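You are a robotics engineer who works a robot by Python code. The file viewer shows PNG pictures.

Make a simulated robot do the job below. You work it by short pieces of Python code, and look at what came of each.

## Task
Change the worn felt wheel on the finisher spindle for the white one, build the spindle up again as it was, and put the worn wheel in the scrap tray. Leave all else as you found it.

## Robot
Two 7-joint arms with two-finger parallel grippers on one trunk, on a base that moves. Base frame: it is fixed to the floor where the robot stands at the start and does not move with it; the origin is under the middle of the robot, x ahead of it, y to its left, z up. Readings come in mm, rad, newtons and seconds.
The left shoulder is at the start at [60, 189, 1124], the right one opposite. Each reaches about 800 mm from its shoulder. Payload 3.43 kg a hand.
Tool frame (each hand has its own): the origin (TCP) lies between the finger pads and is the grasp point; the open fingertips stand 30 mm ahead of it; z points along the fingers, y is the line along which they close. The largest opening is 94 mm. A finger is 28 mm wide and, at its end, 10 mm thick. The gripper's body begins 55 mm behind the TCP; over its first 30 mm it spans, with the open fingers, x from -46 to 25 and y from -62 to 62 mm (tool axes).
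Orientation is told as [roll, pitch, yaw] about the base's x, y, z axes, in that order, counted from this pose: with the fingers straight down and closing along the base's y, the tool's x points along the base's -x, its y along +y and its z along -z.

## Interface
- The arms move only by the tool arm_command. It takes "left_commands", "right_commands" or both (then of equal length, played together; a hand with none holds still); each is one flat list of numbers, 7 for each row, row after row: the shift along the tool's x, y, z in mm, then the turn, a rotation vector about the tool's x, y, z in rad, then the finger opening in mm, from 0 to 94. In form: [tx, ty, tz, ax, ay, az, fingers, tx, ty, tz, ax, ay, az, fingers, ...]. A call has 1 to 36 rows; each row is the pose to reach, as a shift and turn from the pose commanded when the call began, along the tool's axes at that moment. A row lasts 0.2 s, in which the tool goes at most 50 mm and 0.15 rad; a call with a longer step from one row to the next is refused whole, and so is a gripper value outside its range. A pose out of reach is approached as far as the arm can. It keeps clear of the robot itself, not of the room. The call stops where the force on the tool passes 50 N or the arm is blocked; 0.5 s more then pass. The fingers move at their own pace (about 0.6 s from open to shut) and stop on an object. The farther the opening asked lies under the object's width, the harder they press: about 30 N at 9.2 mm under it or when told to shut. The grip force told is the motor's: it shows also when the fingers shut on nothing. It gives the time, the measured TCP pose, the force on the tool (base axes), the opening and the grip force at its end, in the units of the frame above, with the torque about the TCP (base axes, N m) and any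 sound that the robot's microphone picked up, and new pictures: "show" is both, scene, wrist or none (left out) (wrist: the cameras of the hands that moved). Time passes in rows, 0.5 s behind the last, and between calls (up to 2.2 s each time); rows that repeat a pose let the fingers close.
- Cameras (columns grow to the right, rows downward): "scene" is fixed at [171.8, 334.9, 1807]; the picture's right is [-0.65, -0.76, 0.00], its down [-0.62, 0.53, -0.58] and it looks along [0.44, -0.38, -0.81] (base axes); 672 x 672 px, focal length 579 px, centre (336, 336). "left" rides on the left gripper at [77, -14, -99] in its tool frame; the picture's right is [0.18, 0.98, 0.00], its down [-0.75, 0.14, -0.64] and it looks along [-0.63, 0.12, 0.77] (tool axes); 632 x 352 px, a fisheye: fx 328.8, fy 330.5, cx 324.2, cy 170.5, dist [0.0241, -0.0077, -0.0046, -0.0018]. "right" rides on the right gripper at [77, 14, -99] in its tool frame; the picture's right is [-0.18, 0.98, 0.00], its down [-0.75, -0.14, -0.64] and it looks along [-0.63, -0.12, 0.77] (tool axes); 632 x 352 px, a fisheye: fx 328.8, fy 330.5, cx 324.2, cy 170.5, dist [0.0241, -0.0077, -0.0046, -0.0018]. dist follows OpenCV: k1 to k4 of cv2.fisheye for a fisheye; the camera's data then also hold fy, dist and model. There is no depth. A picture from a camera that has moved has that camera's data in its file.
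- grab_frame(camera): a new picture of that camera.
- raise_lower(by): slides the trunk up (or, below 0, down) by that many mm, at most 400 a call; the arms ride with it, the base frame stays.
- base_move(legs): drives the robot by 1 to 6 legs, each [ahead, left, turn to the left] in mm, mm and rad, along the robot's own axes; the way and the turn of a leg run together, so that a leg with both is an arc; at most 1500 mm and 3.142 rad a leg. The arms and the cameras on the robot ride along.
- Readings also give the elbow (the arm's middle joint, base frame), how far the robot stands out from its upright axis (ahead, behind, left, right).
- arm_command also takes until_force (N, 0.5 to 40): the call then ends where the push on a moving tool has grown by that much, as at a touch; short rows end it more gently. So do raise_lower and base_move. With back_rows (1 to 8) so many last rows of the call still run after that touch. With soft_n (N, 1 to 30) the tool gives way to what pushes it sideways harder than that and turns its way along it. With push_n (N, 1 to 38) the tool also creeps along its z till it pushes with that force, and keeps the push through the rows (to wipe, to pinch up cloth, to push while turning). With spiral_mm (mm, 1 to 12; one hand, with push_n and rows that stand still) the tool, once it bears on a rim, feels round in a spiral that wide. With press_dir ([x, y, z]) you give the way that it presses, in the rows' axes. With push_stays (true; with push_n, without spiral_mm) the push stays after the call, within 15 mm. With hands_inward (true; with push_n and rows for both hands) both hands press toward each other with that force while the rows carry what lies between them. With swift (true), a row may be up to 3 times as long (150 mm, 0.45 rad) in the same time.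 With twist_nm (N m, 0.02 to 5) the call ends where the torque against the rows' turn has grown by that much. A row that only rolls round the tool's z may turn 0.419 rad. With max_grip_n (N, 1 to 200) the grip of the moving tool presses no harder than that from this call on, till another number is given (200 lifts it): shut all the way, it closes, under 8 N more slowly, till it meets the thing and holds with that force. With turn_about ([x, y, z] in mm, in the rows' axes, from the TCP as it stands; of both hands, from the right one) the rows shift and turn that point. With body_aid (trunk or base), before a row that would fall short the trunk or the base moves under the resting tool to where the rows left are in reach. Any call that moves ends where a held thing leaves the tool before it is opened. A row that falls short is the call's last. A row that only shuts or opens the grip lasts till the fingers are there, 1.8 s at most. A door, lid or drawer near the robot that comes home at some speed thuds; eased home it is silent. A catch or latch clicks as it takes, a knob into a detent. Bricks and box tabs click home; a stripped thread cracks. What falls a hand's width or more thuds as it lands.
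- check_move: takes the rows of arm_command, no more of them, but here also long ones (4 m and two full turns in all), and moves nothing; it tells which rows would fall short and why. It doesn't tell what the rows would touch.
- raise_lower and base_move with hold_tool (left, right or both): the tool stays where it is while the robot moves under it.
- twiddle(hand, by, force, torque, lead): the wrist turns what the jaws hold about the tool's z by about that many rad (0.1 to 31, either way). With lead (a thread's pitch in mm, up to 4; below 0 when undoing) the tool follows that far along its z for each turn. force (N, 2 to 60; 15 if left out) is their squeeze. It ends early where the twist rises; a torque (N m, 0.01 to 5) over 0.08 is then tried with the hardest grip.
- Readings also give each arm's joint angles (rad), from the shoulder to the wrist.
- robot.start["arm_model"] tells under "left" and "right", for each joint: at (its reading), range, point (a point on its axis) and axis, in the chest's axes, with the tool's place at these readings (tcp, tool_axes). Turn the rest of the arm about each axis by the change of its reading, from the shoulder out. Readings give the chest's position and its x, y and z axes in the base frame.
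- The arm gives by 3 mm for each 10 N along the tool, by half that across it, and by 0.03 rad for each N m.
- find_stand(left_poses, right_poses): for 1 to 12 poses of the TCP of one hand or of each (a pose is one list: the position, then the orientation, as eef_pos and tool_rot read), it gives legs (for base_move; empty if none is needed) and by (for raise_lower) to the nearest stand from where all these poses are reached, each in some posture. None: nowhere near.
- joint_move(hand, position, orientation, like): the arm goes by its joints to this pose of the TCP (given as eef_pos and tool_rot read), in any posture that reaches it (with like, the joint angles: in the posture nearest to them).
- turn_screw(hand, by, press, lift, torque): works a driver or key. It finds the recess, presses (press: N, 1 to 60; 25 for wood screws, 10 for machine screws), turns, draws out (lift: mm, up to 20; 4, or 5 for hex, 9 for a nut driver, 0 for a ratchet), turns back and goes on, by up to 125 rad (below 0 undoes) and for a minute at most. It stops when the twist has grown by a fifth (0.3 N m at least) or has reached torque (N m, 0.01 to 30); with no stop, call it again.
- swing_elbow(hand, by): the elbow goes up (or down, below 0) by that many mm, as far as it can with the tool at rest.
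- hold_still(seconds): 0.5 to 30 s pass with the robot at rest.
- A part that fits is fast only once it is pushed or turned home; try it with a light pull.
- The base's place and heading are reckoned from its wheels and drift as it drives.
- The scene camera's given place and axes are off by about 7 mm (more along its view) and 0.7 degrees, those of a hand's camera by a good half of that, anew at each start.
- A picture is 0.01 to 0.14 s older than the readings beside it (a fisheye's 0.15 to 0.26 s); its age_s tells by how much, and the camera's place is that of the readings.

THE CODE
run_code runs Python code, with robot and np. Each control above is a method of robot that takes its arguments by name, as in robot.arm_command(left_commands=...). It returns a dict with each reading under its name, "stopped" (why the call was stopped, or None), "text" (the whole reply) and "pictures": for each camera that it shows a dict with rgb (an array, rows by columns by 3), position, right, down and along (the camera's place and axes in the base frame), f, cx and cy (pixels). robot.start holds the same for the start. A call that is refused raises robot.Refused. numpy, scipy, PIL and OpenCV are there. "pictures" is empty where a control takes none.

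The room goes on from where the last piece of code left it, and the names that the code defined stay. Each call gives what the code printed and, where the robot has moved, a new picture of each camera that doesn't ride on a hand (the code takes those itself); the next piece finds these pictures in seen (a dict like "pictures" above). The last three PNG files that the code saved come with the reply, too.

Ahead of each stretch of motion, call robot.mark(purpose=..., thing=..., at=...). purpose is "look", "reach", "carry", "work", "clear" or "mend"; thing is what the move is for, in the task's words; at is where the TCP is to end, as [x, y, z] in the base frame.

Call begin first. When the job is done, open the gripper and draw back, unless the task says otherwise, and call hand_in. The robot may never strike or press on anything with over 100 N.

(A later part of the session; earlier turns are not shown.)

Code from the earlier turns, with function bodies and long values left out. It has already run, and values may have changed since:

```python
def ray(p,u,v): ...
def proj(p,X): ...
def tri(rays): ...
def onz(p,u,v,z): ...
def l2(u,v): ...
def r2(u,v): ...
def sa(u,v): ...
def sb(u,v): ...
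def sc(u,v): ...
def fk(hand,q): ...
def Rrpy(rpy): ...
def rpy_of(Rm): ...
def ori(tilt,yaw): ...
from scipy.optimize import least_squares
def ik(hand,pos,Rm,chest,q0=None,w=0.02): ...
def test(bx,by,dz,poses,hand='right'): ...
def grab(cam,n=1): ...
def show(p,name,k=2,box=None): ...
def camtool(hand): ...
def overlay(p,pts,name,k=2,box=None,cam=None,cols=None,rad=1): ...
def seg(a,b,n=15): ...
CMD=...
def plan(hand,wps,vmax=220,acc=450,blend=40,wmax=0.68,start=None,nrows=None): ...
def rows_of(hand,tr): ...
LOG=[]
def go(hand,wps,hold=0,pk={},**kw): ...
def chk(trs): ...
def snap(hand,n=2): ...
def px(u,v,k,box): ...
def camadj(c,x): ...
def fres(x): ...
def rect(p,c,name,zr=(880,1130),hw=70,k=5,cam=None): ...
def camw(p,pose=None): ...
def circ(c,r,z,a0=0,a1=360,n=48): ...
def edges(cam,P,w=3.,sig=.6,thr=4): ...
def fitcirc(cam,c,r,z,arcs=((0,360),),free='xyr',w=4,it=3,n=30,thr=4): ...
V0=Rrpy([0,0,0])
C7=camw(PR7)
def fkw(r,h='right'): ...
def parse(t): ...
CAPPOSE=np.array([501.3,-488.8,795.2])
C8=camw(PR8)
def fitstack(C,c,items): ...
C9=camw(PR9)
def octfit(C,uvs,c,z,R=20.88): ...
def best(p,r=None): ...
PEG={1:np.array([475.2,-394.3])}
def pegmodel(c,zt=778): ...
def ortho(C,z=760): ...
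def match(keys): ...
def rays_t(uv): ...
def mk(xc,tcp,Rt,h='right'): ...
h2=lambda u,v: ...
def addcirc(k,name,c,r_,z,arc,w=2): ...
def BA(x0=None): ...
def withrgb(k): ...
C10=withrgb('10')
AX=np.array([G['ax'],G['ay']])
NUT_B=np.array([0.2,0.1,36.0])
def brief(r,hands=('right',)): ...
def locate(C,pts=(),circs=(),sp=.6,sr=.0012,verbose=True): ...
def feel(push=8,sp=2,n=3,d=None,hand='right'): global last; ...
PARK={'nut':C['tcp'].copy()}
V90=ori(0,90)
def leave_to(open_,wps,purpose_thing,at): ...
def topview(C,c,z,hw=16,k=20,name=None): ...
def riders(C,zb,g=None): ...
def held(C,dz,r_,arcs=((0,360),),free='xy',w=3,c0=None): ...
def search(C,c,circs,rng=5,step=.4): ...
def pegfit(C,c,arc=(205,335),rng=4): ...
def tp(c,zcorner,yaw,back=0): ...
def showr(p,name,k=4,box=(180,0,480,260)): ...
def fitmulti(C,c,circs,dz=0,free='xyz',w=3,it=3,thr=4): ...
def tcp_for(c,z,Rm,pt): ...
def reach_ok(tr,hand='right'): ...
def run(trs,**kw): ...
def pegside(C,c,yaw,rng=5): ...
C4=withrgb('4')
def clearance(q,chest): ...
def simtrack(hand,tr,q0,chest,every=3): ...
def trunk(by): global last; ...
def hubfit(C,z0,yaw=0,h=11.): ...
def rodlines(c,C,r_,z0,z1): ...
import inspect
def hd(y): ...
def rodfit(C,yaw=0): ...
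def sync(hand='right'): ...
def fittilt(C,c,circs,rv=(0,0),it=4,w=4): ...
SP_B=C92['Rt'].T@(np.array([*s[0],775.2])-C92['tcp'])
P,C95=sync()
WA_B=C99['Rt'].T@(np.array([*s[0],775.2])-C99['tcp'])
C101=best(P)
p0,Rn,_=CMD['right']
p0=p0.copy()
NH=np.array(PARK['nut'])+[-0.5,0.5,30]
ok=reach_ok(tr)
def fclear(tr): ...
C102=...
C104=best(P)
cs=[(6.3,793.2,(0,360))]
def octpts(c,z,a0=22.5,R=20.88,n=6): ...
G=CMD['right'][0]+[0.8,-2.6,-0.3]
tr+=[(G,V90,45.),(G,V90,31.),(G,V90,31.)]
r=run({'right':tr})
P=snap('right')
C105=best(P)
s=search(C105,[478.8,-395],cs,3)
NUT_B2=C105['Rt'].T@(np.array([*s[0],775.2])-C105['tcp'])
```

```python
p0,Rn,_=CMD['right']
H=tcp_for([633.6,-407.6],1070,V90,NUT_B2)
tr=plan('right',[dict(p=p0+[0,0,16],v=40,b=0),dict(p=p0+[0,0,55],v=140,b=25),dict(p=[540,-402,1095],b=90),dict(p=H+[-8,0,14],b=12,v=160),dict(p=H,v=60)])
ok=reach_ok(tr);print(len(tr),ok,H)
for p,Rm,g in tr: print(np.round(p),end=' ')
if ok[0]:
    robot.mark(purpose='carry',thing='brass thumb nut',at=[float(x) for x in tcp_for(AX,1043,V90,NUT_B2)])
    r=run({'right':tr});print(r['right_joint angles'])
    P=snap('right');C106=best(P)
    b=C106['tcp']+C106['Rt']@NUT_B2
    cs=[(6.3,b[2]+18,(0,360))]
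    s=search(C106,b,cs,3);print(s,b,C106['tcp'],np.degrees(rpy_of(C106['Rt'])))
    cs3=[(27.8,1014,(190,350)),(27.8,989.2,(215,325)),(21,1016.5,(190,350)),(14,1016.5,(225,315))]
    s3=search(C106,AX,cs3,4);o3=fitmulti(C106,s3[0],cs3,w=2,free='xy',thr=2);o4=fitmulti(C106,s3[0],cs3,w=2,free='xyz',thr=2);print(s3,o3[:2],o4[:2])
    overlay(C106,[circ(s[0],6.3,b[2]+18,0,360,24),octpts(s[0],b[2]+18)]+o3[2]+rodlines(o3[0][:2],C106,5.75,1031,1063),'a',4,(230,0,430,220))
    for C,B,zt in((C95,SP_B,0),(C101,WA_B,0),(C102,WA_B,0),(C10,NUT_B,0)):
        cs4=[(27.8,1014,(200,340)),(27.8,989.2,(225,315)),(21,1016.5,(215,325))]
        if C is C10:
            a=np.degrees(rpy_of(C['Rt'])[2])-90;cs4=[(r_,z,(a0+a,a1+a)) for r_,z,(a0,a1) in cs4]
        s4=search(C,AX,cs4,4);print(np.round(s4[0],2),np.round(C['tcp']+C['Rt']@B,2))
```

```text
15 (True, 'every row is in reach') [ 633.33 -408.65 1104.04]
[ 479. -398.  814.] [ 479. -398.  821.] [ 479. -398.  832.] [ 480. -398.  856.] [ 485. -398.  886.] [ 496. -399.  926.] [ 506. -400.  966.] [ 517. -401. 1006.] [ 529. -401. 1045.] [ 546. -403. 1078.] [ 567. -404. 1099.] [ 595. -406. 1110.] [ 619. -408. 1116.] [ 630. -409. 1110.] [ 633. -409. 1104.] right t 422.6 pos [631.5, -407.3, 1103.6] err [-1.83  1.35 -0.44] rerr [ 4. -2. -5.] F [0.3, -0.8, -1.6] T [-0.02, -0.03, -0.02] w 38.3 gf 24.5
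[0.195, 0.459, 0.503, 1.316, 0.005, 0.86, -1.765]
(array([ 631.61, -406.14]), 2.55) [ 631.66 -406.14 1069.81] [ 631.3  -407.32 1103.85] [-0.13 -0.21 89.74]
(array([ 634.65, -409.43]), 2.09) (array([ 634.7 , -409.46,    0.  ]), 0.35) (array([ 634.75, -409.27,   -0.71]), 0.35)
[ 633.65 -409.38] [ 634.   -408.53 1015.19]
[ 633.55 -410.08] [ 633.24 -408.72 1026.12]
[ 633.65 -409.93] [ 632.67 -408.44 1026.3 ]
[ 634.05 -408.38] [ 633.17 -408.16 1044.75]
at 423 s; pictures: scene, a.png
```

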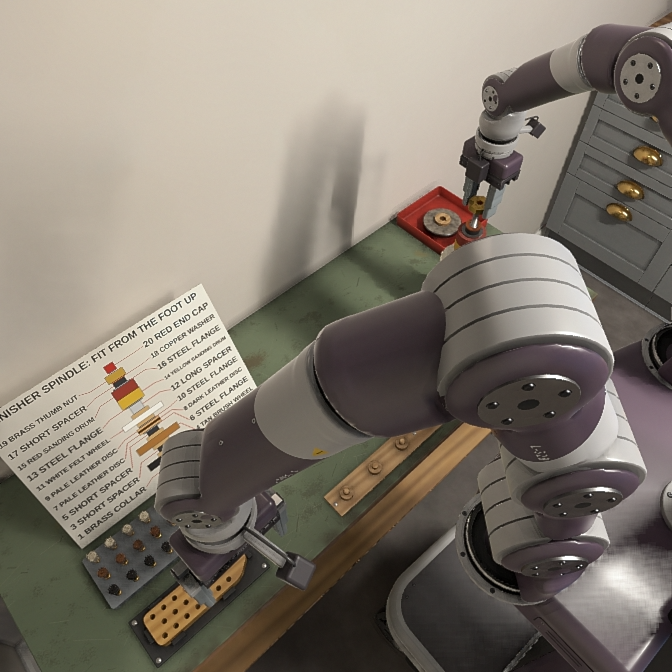

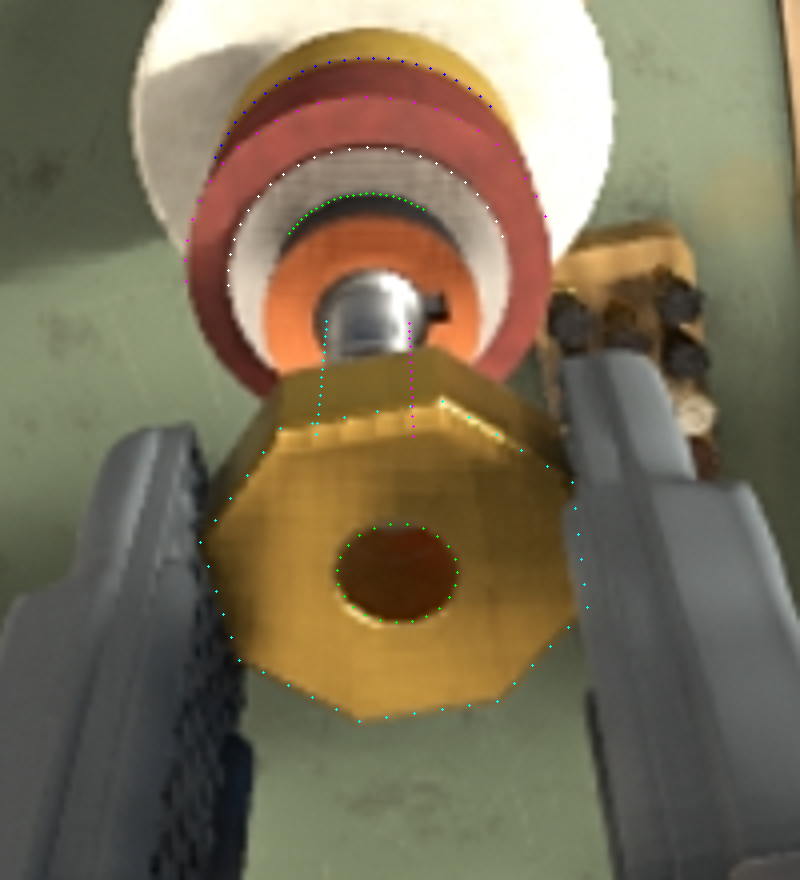

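```python
p0=CMD['right'][0].copy();q=p0+[2.5,-2.3,0]
r=go('right',[dict(p=q+[0,0,-2],v=20,b=1),dict(p=[q[0],q[1],1040+34],v=18)],until_force=3)
P=snap('right');C107=best(P);print(C107['tcp'],C107['tcp']+C107['Rt']@NUT_B2)
s4=search(C107,AX,cs4[:0]+[(27.8,1014,(200,340)),(27.8,989.2,(225,315)),(21,1016.5,(215,325))],4);print(s4)
show(P,'a',4,(230,0,430,220))
```

```text
right t 424.6 pos [634.2, -409.1, 1084.2] err [-1.63  1.85  0.  ] rerr [ 4. -2. -5.] F [-0.2, -0.8, -0.5] T [-0.02, 0.0, -0.01] w 38.3 gf 23.7
  > stopped in row 8 (right hand): the force on the tool changed by as much as was asked; the commanded pose now lies on the row's line, as far along as the tool got
[ 633.53 -409.28 1084.38] [ 633.87 -408.1  1050.34]
(array([ 633.55, -409.23]), 2.17)
at 425 s; pictures: scene, a.png
```

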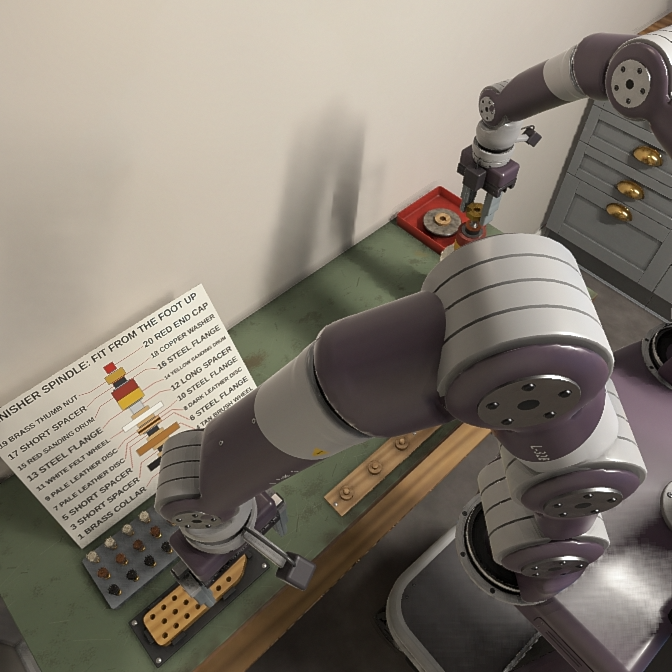

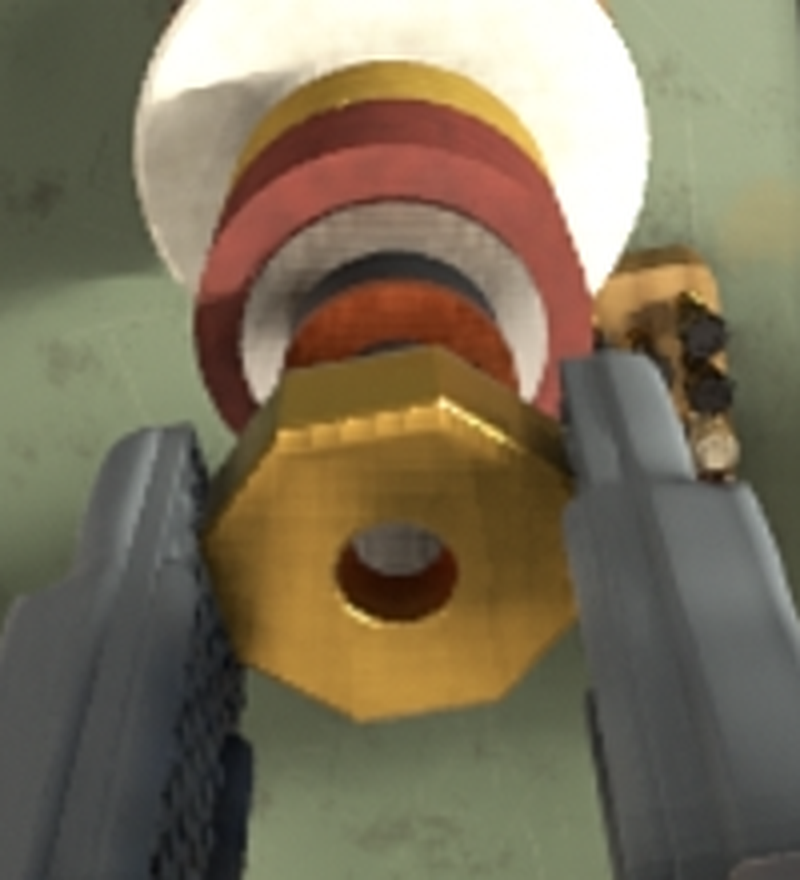

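```python
r=feel(5,1)
P,C108=sync();print(C108['tcp'],C108['tcp']+C108['Rt']@NUT_B2,np.degrees(rpy_of(C108['Rt'])))
show(P,'a',4,(230,0,430,220))
for t in LOG:
    if 'rolled' in t or 'stroke' in t: print([l for l in t.split('\n') if l.startswith(('right_eef','right_tool','right_gripper_w')) or not l.startswith(('left','right_','chest','robot','stands','trunk'))])
```

```text
right t 442.9 pos [633.0, -410.5, 1072.1] err [ -2.83   0.45 -12.1 ] rerr [ 2.  2. 12.] F [3.4, -0.3, 4.0] T [0.02, 0.0, -0.06] w 38.3 gf 23.5
  > the right tool went since the first touch: [0.0, 0.0, 0.0]
[ 632.99 -409.95 1071.96] [ 633.18 -408.82 1037.91] [ 0.12 -0.14 90.74]
['clock: 79.7', 'right_eef_pos: [634.4, -408.8, 1069.2]', 'right_tool_rot: [-0.01, 0.014, -0.343]', 'right_gripper_width: 58.5', 'fingers rolled: -12.566', 'strokes: 6']
['clock: 140.8', 'right_eef_pos: [634.1, -409.1, 1080.9]', 'right_tool_rot: [0.002, -0.007, 2.464]', 'right_gripper_width: 38.8', 'fingers rolled: -15.359', 'strokes: 6', 'stopped: it has come off its thread and is still held']
at 443 s; pictures: scene, a.png
```

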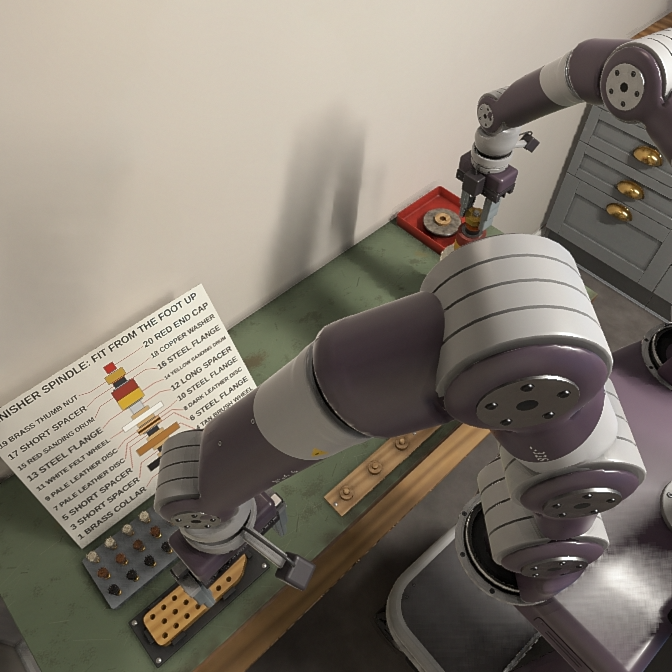

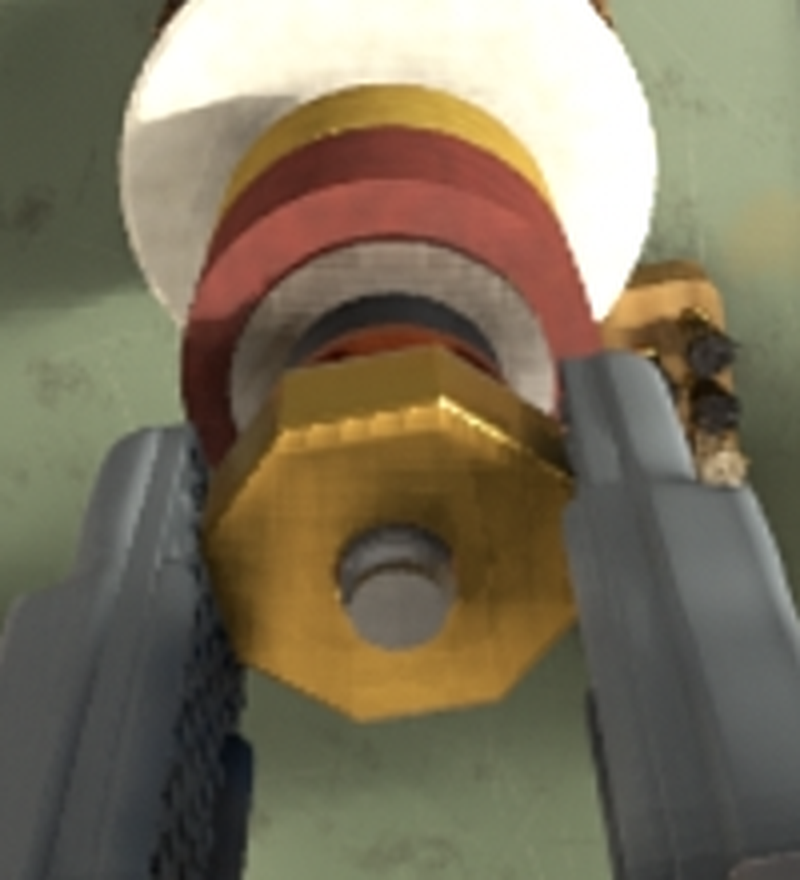

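```python
robot.mark(purpose='work',thing='brass thumb nut',at=[633.2,-409.5,1064.])
r=robot.twiddle(hand='right',by=31,force=20,torque=0.5,lead=1.9);last=r;LOG.append(r['text'])
print('\n'.join(l for l in r['text'].split('\n') if not l.startswith('left')))
CMD['right'][2]=r['right_gripper_width']
P,C109=sync();print(C109['tcp'],np.degrees(rpy_of(C109['Rt'])))
show(P,'a',4,(230,0,430,220))
```

```text
clock: 500.9
right_eef_pos: [634.5, -408.6, 1065.7]
right_tool_rot: [0.014, 0.001, -2.793]
right_contact_force: [-0.3, 0.6, -0.1]
right_mean force: [0.06, 0.16, -0.1]
right_wrist_torque: [0.0, 0.02, -0.03]
right_gripper_width: 58.8
right_gripper_force: 0.0
right_joint angles: [0.19, 0.552, 0.475, 1.351, -0.016, 0.754, 2.613]
right_elbow: [420.0, -367.7, 1444.7]
trunk travel left (down, up): [-827.0, 163.0]
robot x, y, heading: [130.5, -132.1, 0.001]
stands out: [605.0, 230.0, 495.0, 329.0]
chest position: [130.3, -132.5, 1253.9]
chest axes: [[1.0, 0.0003, -0.0013], [-0.0003, 1.0, -0.0004], [0.0013, 0.0004, 1.0]]
fingers rolled: 20.071
strokes: 7
[ 633.84 -408.45 1065.75] [   0.81    0.09 -160.03]
at 501 s; pictures: scene, a.png
```

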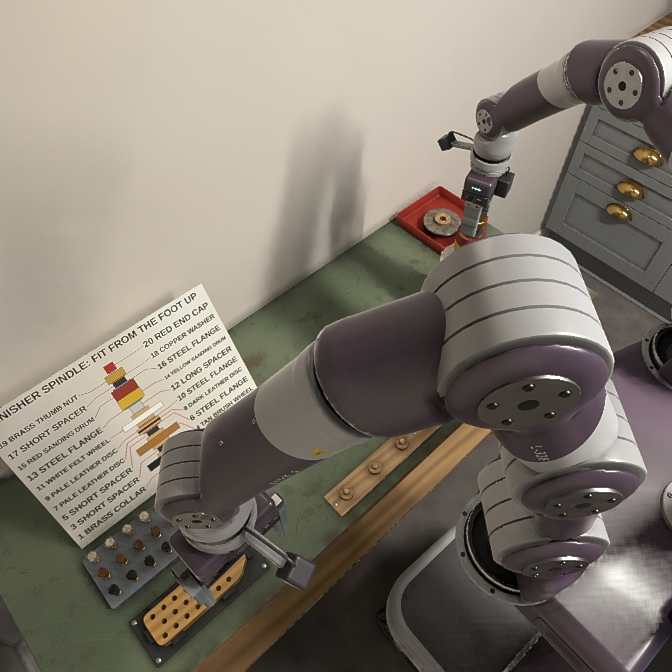

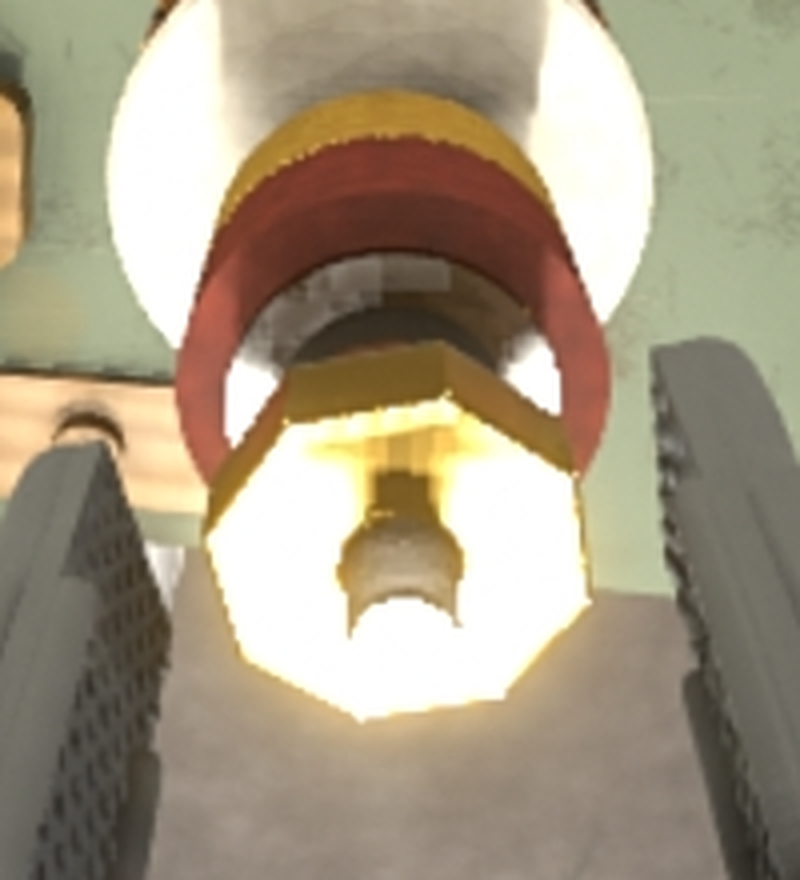

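```python
robot.mark(purpose='work',thing='brass thumb nut',at=[633.8,-408.5,1063.5])
r=robot.twiddle(hand='right',by=15,force=20,torque=0.5,lead=1.9);last=r;LOG.append(r['text'])
print('\n'.join(l for l in r['text'].split('\n') if not l.startswith('left')))
CMD['right'][2]=r['right_gripper_width']
P,C110=sync();print(C110['tcp'],np.degrees(rpy_of(C110['Rt'])))
show(P,'a',4,(230,0,430,220))
```

```text
clock: 533.2
right_eef_pos: [634.0, -408.9, 1063.5]
right_tool_rot: [-0.006, -0.015, -0.844]
right_contact_force: [0.3, -0.2, 0.2]
right_mean force: [0.03, -0.2, -0.11]
right_wrist_torque: [0.01, 0.0, -0.03]
right_gripper_width: 59.2
right_gripper_force: 0.1
right_joint angles: [0.188, 0.562, 0.466, 1.354, -0.019, 0.752, 0.67]
right_elbow: [426.4, -367.0, 1442.1]
trunk travel left (down, up): [-827.0, 163.0]
robot x, y, heading: [130.6, -132.1, 0.001]
stands out: [556.0, 230.0, 495.0, 325.0]
chest position: [130.3, -132.5, 1253.9]
chest axes: [[1.0, 0.0003, -0.0013], [-0.0003, 1.0, -0.0004], [0.0013, 0.0004, 1.0]]
fingers rolled: 4.974
strokes: 4
stopped: the twist at the wrist rose to the torque asked for
[ 633.41 -408.33 1063.29] [ -0.39  -0.83 -48.34]
at 533 s; pictures: scene, a.png
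```

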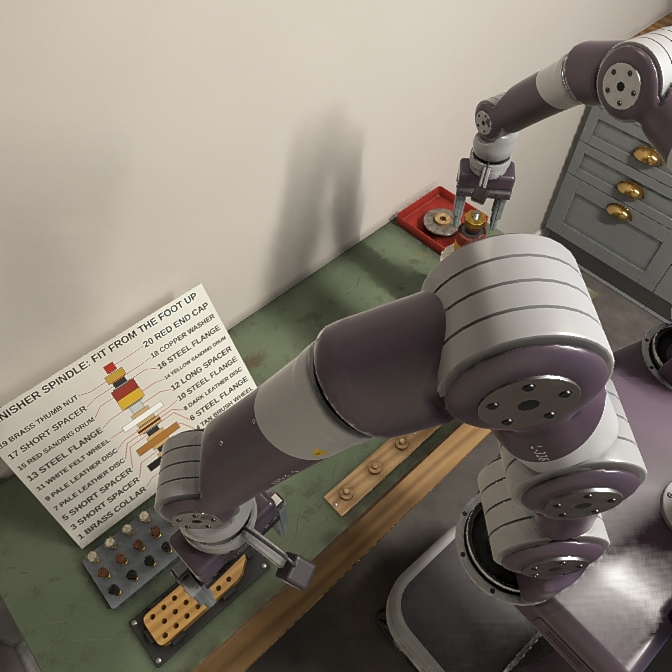

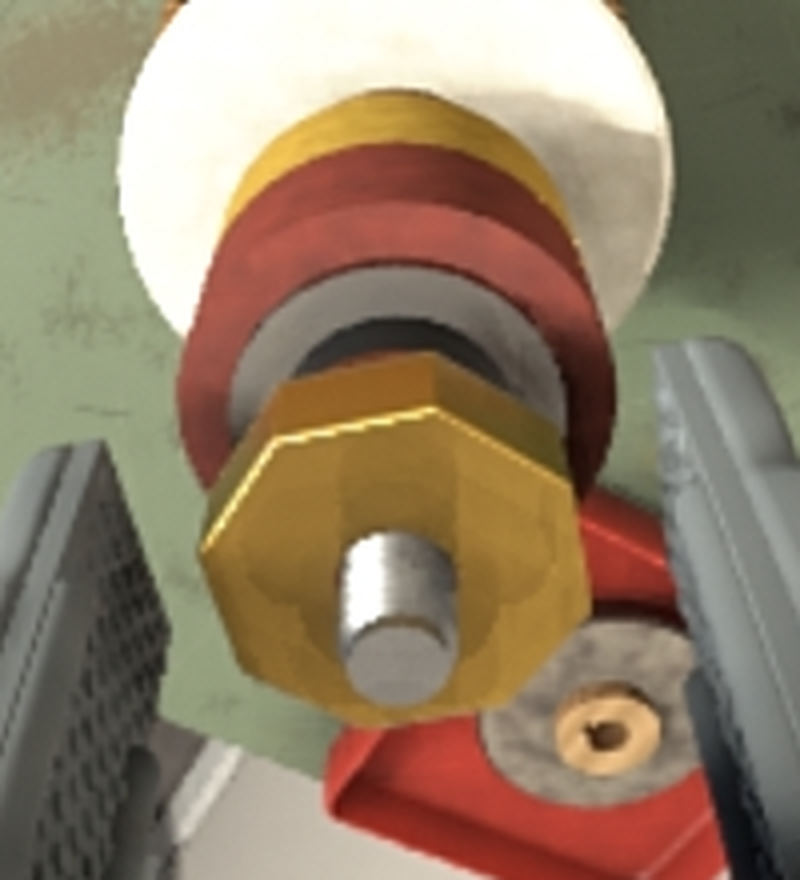

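```python
for k in range(1,14):
    C=globals().get('C%d'%k)
    if isinstance(C,dict) and 'tcp' in C: print(k,np.round(C['tcp'],1),np.round(np.degrees(rpy_of(C['Rt'])),1))
def stackfit(C,a0g):
    a=np.degrees(rpy_of(C['Rt'])[2])+180
    cs4=[(27.8,1014,(a-80,a+80)),(27.8,989.2,(a-45,a+45)),(21,1016.5,(a-50,a+50))]
    s4=search(C,AX,cs4,4);o=fitmulti(C,s4[0],cs4,w=2,free='xyz',thr=2)
    x=np.array([o[0][0],o[0][1],1049.,a0g])
    def edgesets(x):
        Pp=octpts(x[:2],x[2],x[3],20.7,10).reshape(8,10,3)[:,2:8]
        return list(Pp)
    for i in range(4):
        E=[edges(C,Pp,w=max(1.5,4/(i+1)),thr=3) for Pp in edgesets(x)]
        def f(v):
            o_=[]
            for Pp,e in zip(edgesets(v),E):
                uv=proj(C,Pp);o_+=[(uv[j]-q)@nn for j,q,nn in e]
            return np.array(o_)
        s=least_squares(f,x,loss='soft_l1',f_scale=.3);x=s.x
    return o[0],x,round(float(np.sqrt(np.mean(s.fun**2))),2),o[2]+[np.vstack(edgesets(x))]
o=stackfit(C110,-46+22.5);print(o[:3]);overlay(C110,o[3],'a',4,(230,0,430,220))
```

```text
2 [ 427.5 -504.9 1194.1] [0.2 0.1 0. ]
3 [ 627.4 -402.2 1129.9] [ 0.2  0.3 -0.1]
4 [ 633.2 -408.  1088. ] [ 0.1  0.4 -0.1]
6 [ 500.2 -487.9  812.5] [ 0.1  0.3 -0. ]
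7 [ 501.7 -488.1  795.1] [-0.  -0.5 -0.1]
8 [ 635.  -408.6 1098.4] [  0.1   0.1 -19.7]
9 [ 634.1 -406.8 1070. ] [ -0.5   0.8 -19.6]
10 [ 633.4 -408.1 1080.8] [  0.1  -0.5 141.3]
11 [ 475.  -393.5  847.5] [ 0.3 -0.  90.3]
12 [ 477.9 -394.2  820.3] [-0.3 -0.2 90.3]
13 [ 477.8 -393.4  820.1] [-0.3 -0.2 90.3]
(array([ 634.13, -409.44,   -0.89]), array([ 633.15, -408.23, 1050.74,  -23.29]), 0.31)
at 533 s; pictures: a.png
```

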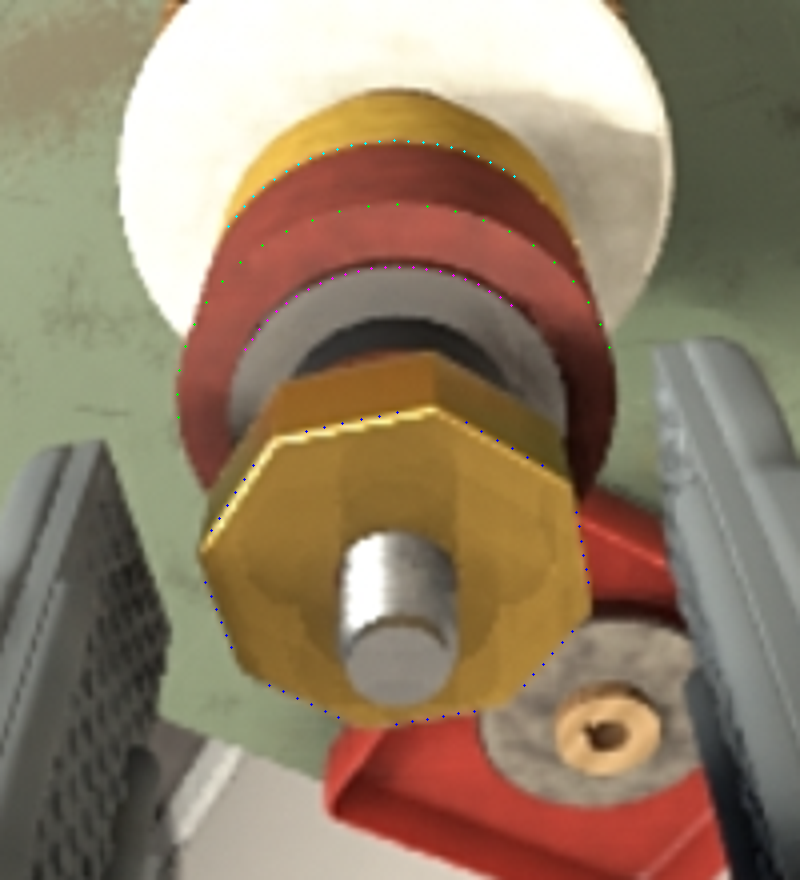

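```python
def jointfit(C,a0g,zn=1049.):
    a=np.degrees(rpy_of(C['Rt'])[2])+180
    cs4=[(27.8,1014,(a-80,a+80)),(27.8,989.2,(a-45,a+45)),(21,1016.5,(a-50,a+50))]
    s4=search(C,AX,cs4,4)
    x=np.array([*s4[0],zn,a0g,1063.5,5.1])
    def sets(x):
        return list(octpts(x[:2],x[2],x[3],20.7,10).reshape(8,10,3)[:,2:8])+[circ(x[:2],x[5],x[4],a+100,a+260,20)]+[circ(x[:2],r_,z,*arc,16) for r_,z,arc in cs4]
    for i in range(5):
        E=[edges(C,Pp,w=max(1.5,4/(i+1)),thr=3) for Pp in sets(x)]
        def f(v):
            o_=[]
            for Pp,e in zip(sets(v),E):
                uv=proj(C,Pp);o_+=[(uv[j]-q)@nn for j,q,nn in e]
            return np.array(o_)
        s=least_squares(f,x,loss='soft_l1',f_scale=.3);x=s.x
    return x,round(float(np.sqrt(np.mean(s.fun**2))),2),[np.vstack(sets(x))]
o8=jointfit(C8,-19.5+22.5);o9=jointfit(C9,-19.5+22.5,1052.5);oN=jointfit(C110,-23.3)
for o in(o8,o9,oN): print(o[:2],'tip over nut',round(o[0][4]-o[0][2],2))
overlay(C8,o8[2],'a',5,(240,0,420,180));overlay(C9,o9[2],'b',4,(230,0,430,220));overlay(C110,oN[2],'c',4,(230,0,430,220))
```

```text
(array([ 633.04, -407.21, 1049.35,    2.43, 1062.23,    5.13]), 0.43) tip over nut 12.88
(array([ 633.1 , -406.69, 1053.61,    2.12, 1063.3 ,    4.9 ]), 0.47) tip over nut 9.69
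(array([ 633.84, -409.16, 1049.45,  -23.15, 1062.6 ,    5.05]), 0.53) tip over nut 13.15
at 533 s; pictures: a.png, b.png, c.png
```

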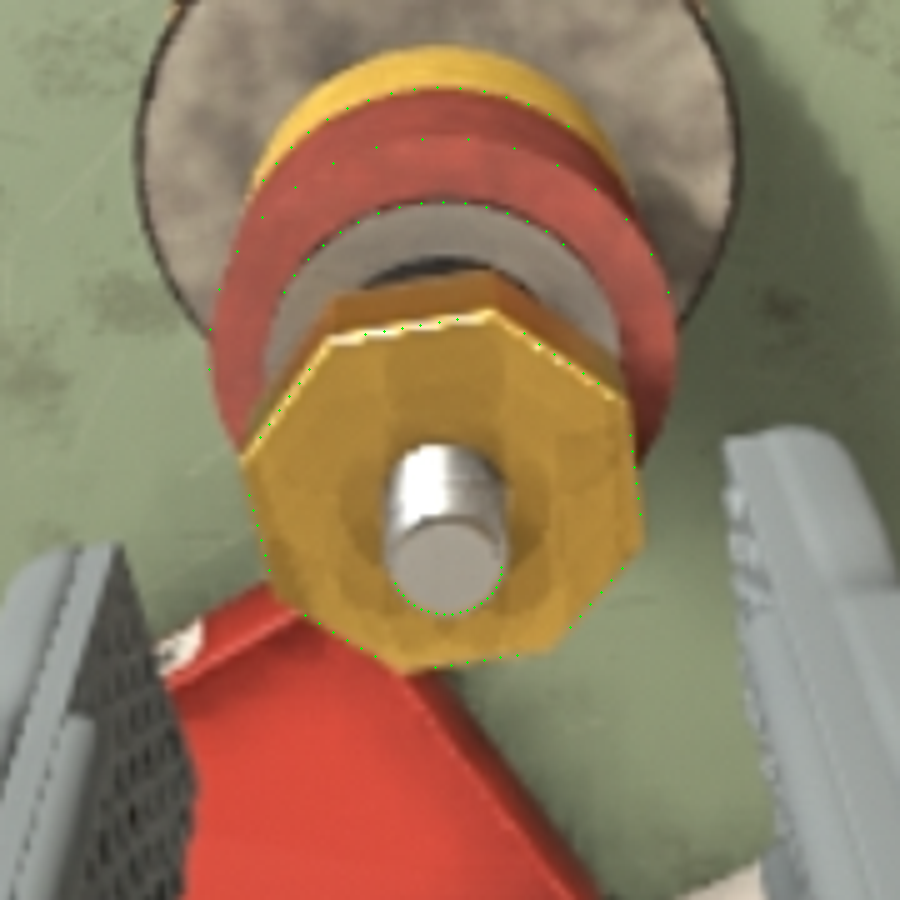

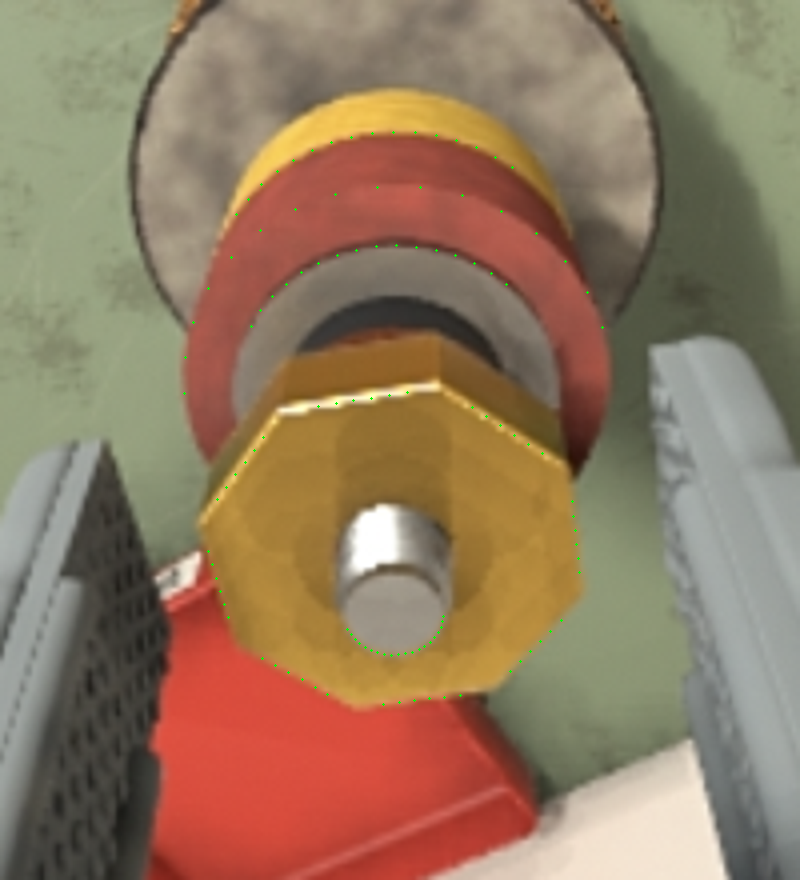

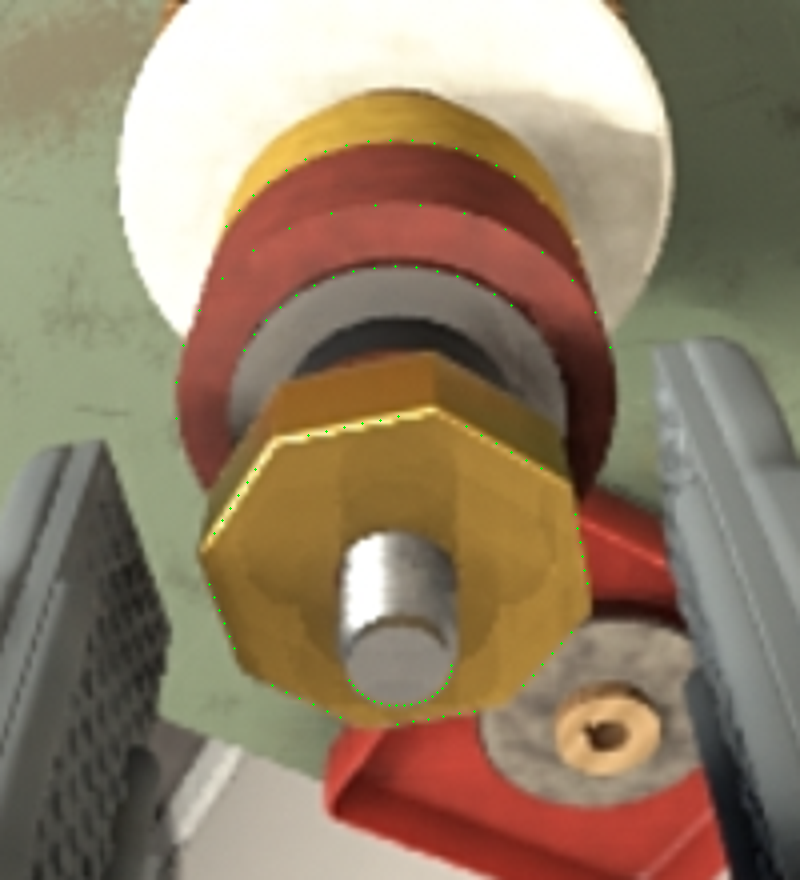

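```python
p0,Rn,g0=CMD['right'];p0=p0.copy()
CH=np.array(CAPPOSE)+[0,0,32]
tr=plan('right',[dict(p=p0+[0,0,54],R=ori(0,-44),g=58,v=140,b=18),dict(p=[560,-455,1112],R=ori(0,-30),g=50,b=40),dict(p=[503,-488,980],R=ori(0,-10),g=42,b=70),dict(p=CH,R=V0,g=40)])
ok=reach_ok(tr);print(len(tr),ok)
for p,Rm,g in tr: print(np.round(p),end=' ')
if ok[0]:
    robot.mark(purpose='reach',thing='red end cap',at=[float(x) for x in CAPPOSE])
    r=run({'right':tr});print(r['right_joint angles'])
    P=snap('right');C111=best(P)
    cs=[(11,778.7,(0,360))]
    s=search(C111,CAPPOSE[:2],cs,5);print(s,C111['tcp'],search(C7,CAPPOSE[:2],cs,5))
    overlay(C111,[circ(s[0],11,778.7,0,360,24),circ(s[0],11,759.7,110,250,24)],'a',2);show(C7,'b',4,(230,20,430,200));show(C4,'c',4,(230,20,430,200))
```

```text
13 (True, 'every row is in reach')
[ 633. -408. 1072.] [ 633. -408. 1096.] [ 622. -416. 1116.] [ 591. -435. 1114.] [ 559. -455. 1099.] [ 539. -467. 1064.] [ 523. -476. 1025.] [ 511. -483.  985.] [ 504. -487.  944.] [ 502. -488.  901.] [ 502. -489.  861.] [ 501. -489.  836.] [ 501. -489.  827.] right t 536.4 pos [500.9, -488.0, 826.8] err [-0.4  0.8 -0.4] rerr [-3.  8. -6.] F [0.8, 0.0, 0.3] T [0.01, -0.03, 0.01] w 40.7 gf 0.0
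[0.485, 0.93, 0.761, 1.307, -0.04, 0.147, -0.44]
(array([ 498.7, -488.1]), 2.31) [ 500.99 -486.97  826.79] (array([ 498.15, -490.  ]), 1.72)
at 536 s; pictures: scene, a.png, b.png, c.png
```

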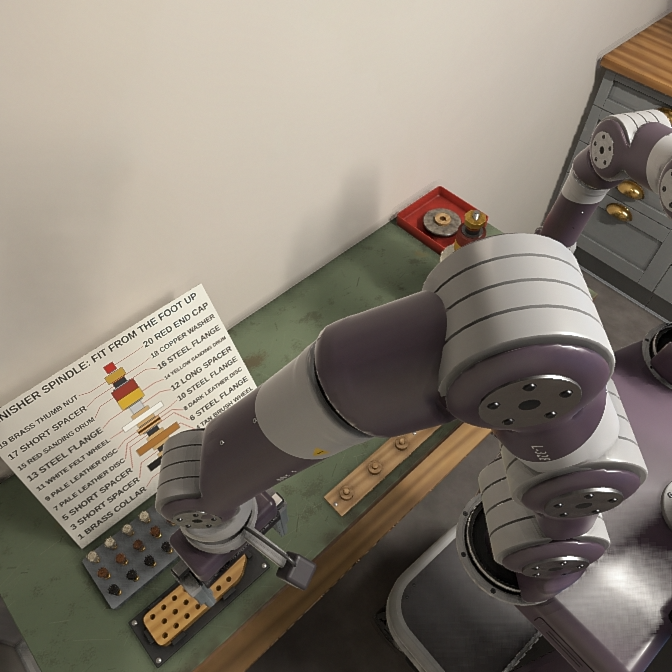

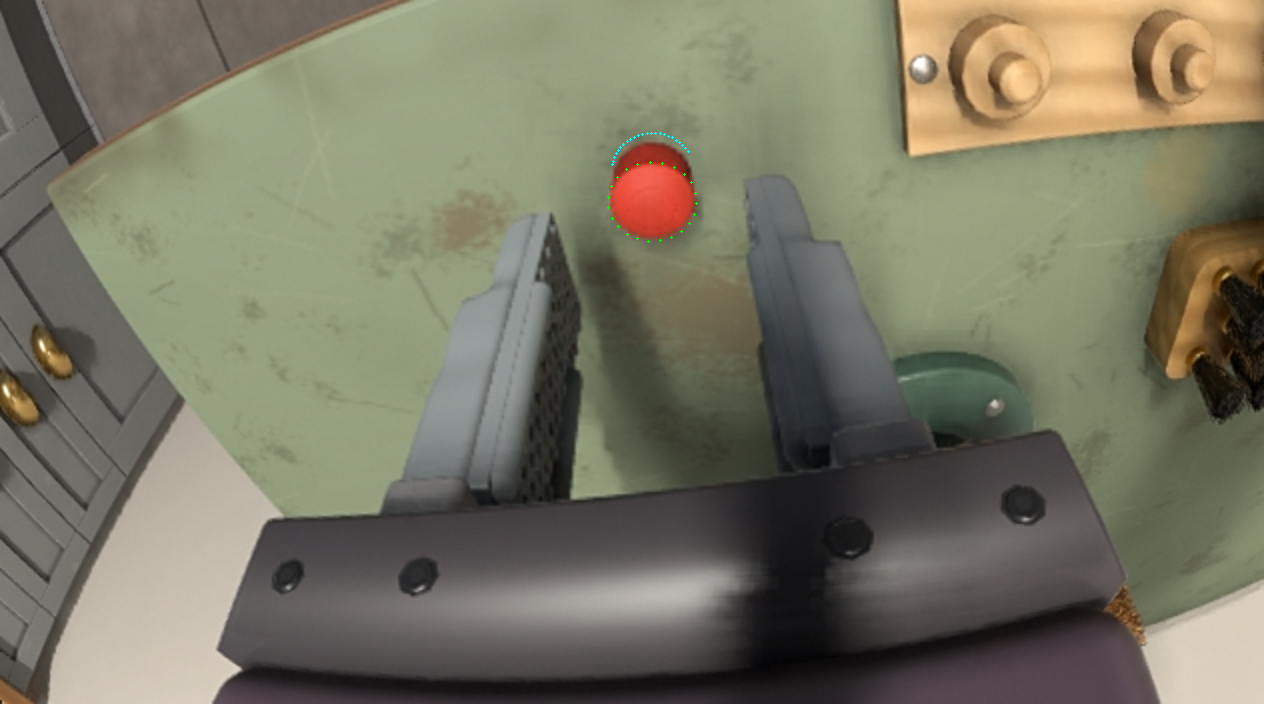

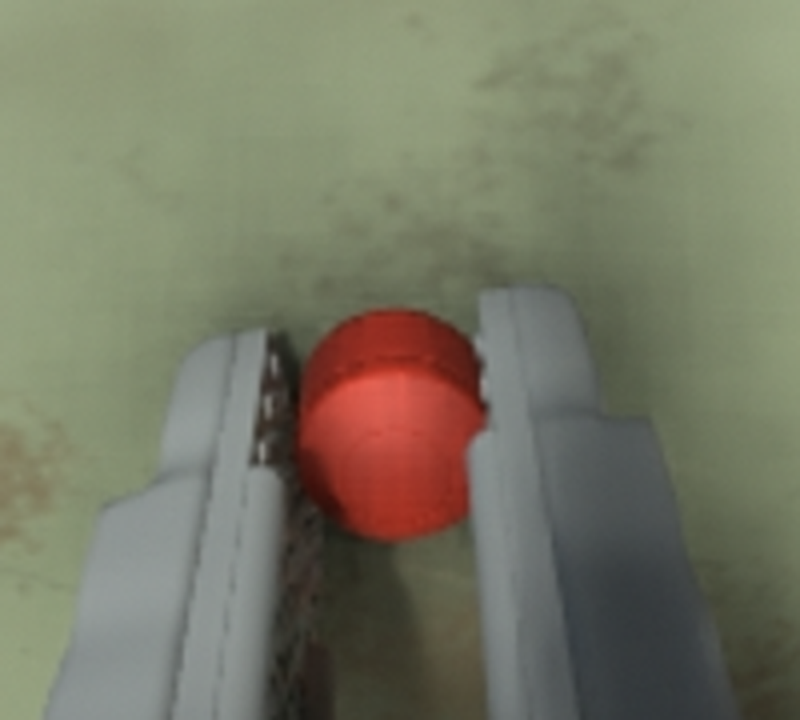

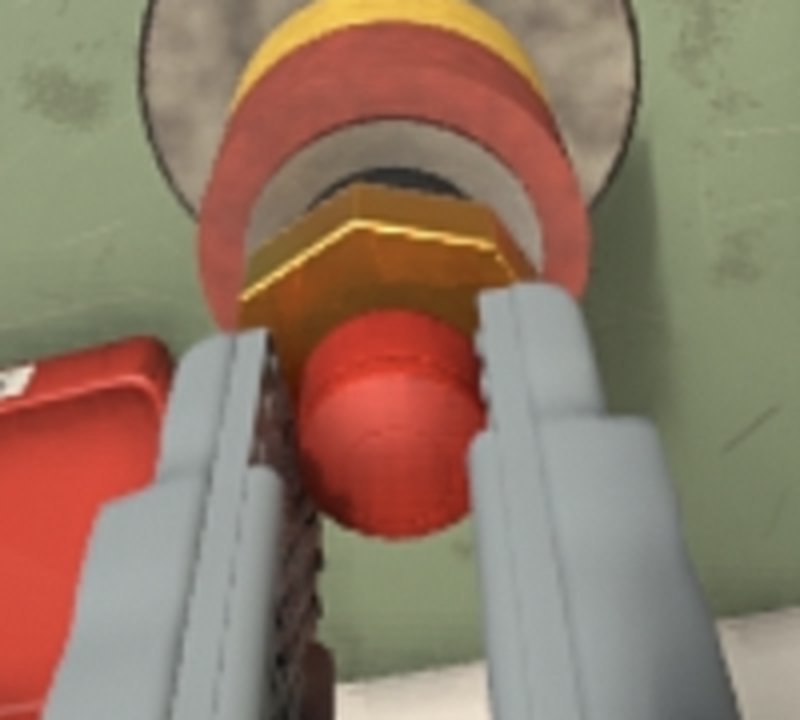

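```python
def capfit(C,c,zb):
    a=np.degrees(rpy_of(C['Rt'])[2])+180
    out=[]
    for h in (12,13,14,15,16):
        cs=[(10.9,zb,(a-60,a+60)),(10.9,zb+h,(a+125,a+235))]
        s=search(C,c,cs,4);o=fitmulti(C,s[0],cs,w=2,free='xy',thr=2);out.append((h,o[0][:2],o[1],s[1]))
    return out
for x in capfit(C111,CAPPOSE[:2],759.8): print(x)
print(C111['tcp'])
for x in capfit(C7,CAPPOSE[:2],759.8): print(x)
print(C7['tcp'])
for x in capfit(C4,AX,1052.7): print(x)
print(C4['tcp'])
for t in LOG[:14]:
    print([l for l in t.split('\n') if l.startswith(('right_eef','right_gripper_','right_contact')) or not l.startswith(('left','right','chest','robot','stands','trunk'))])
```

```text
(12, array([ 501.54, -488.66]), 0.48, 2.14)
(13, array([ 501.27, -488.64]), 0.16, 2.2)
(14, array([ 500.98, -488.6 ]), 0.42, 2.18)
(15, array([ 500.69, -488.61]), 0.82, 2.03)
(16, array([ 501.25, -488.56]), 0.15, 1.81)
[ 500.99 -486.97  826.79]
(12, array([ 501.61, -488.01]), 0.18, 1.74)
(13, array([ 501.82, -488.08]), 0.63, 1.98)
(14, array([ 501.6 , -487.99]), 0.27, 2.12)
(15, array([ 501.38, -487.91]), 0.66, 2.03)
(16, array([ 501.61, -487.99]), 0.15, 1.79)
[ 501.72 -488.05  795.06]
(12, array([ 633.78, -408.48]), 0.75, 2.07)
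(13, array([ 633.61, -408.31]), 0.28, 2.25)
(14, array([ 633.26, -408.09]), 0.5, 2.19)
(15, array([ 632.42, -407.64]), 0.49, 1.94)
(16, array([ 631.54, -407.78]), 0.17, 1.69)
[ 633.2  -407.96 1088.03]
['clock: 8.8', 'right_eef_pos: [628.3, -403.5, 1130.1]', 'right_contact_force: [1.3, 0.9, 0.5]', 'right_gripper_width: 60.6', 'right_gripper_force: 0.0']
['clock: 10.4', 'right_eef_pos: [634.6, -409.3, 1087.7]', 'right_contact_force: [1.3, 0.5, 2.3]', 'right_gripper_width: 21.2', 'right_gripper_force: 27.7']
['clock: 11.6', 'right_eef_pos: [634.8, -409.2, 1121.7]', 'right_contact_force: [-0.2, -0.9, -0.1]', 'right_gripper_width: 21.2', 'right_gripper_force: 27.8', 'heard: pop']
['clock: 14.4', 'right_eef_pos: [500.9, -490.5, 810.8]', 'right_contact_force: [0.2, 0.0, -0.4]', 'right_gripper_width: 21.2', 'right_gripper_force: 28.2']
['clock: 16.3', 'right_eef_pos: [501.1, -489.3, 795.3]', 'right_contact_force: [-0.2, -0.4, 1.1]', 'right_gripper_width: 21.2', 'right_gripper_force: 27.8', "stopped in row 7 (right hand): the force on the tool changed by as much as was asked; the commanded pose now lies on the row's line, as far along as the tool got"]
['clock: 20.1', 'right_eef_pos: [635.3, -410.7, 1099.5]', 'right_contact_force: [0.0, 0.2, 0.7]', 'right_gripper_width: 51.6', 'right_gripper_force: 0.0']
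['clock: 21.1', 'right_eef_pos: [631.4, -407.2, 1067.6]', 'right_contact_force: [0.6, -0.1, -0.1]', 'right_gripper_width: 47.9', 'right_gripper_force: 0.0']
['clock: 79.7', 'right_eef_pos: [634.4, -408.8, 1069.2]', 'right_contact_force: [-0.5, -1.1, -0.1]', 'right_gripper_width: 58.5', 'right_gripper_force: 0.0', 'fingers rolled: -12.566', 'strokes: 6']
['clock: 80.5', 'right_eef_pos: [633.4, -409.2, 1070.9]', 'right_contact_force: [0.6, 0.2, 0.4]', 'right_gripper_width: 46.6', 'right_gripper_force: 0.1']
['clock: 140.8', 'right_eef_pos: [634.1, -409.1, 1080.9]', 'right_contact_force: [0.2, -0.1, -1.2]', 'right_gripper_width: 38.8', 'right_gripper_force: 14.3', 'fingers rolled: -15.359', 'strokes: 6', 'stopped: it has come off its thread and is still held']
['clock: 145.1', 'right_eef_pos: [475.1, -393.9, 847.5]', 'right_contact_force: [0.2, -0.3, -1.2]', 'right_gripper_width: 38.8', 'right_gripper_force: 17.5']
['clock: 147.7', 'right_eef_pos: [479.4, -395.4, 819.8]', 'right_contact_force: [0.4, 0.2, -1.1]', 'right_gripper_width: 38.8', 'right_gripper_force: 17.5', "stopped in row 10 (right hand): the force on the tool changed by as much as was asked; the commanded pose now lies on the row's line, as far along as the tool got"]
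['clock: 148.8', 'right_eef_pos: [479.3, -394.0, 819.3]', 'right_contact_force: [-0.3, -1.7, 0.6]', 'right_gripper_width: 38.8', 'right_gripper_force: 18.2', "stopped in row 3 (right hand): the force on the tool changed by as much as was asked; the commanded pose now lies on the row's line, as far along as the tool got"]
['clock: 152.0', 'right_eef_pos: [478.4, -394.1, 812.3]', 'right_contact_force: [-0.4, -1.5, -0.3]', 'right_gripper_width: 38.8', 'right_gripper_force: 17.6', 'the right tool went since the first touch: [0.2, -0.5, -7.1]', 'stopped in row 3 (right hand): it sank and bears again, or is held from two sides; the commanded pose is now the measured one']
at 536 s; pictures: none, as the robot has not moved
```

```python
G=np.array([501.5,-489.5,795.4])
tr=plan('right',[dict(p=G,g=32,v=90)]);tr+=[(G,V0,32.),(G,V0,10.),(G,V0,10.)]
r=run({'right':tr});print(r['right_joint angles'])
P=snap('right');C112=best(P)
res=capfit(C112,[501.3,-488.6],759.8)
for x in res: print(x)
print(C112['tcp'],np.degrees(rpy_of(C112['Rt'])))
show(P,'b',4,(230,20,430,200))
```

```text
right t 538.1 pos [498.8, -488.2, 796.2] err [-2.7  1.3  0.8] rerr [-1.  4. -7.] F [1.0, -0.5, -0.3] T [-0.01, 0.01, 0.01] w 21.0 gf 29.9
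[0.492, 1.042, 0.747, 1.23, -0.026, 0.124, -0.461]
(12, array([ 501.96, -488.69]), 0.23, 1.7)
(13, array([ 502.06, -488.71]), 0.61, 1.94)
(14, array([ 502.  , -488.66]), 0.26, 2.12)
(15, array([ 501.73, -488.62]), 0.56, 2.06)
(16, array([ 501.95, -488.69]), 0.2, 1.81)
[ 499.09 -488.4   796.22] [-0.05  0.24 -0.35]
at 538 s; pictures: scene, b.png
```

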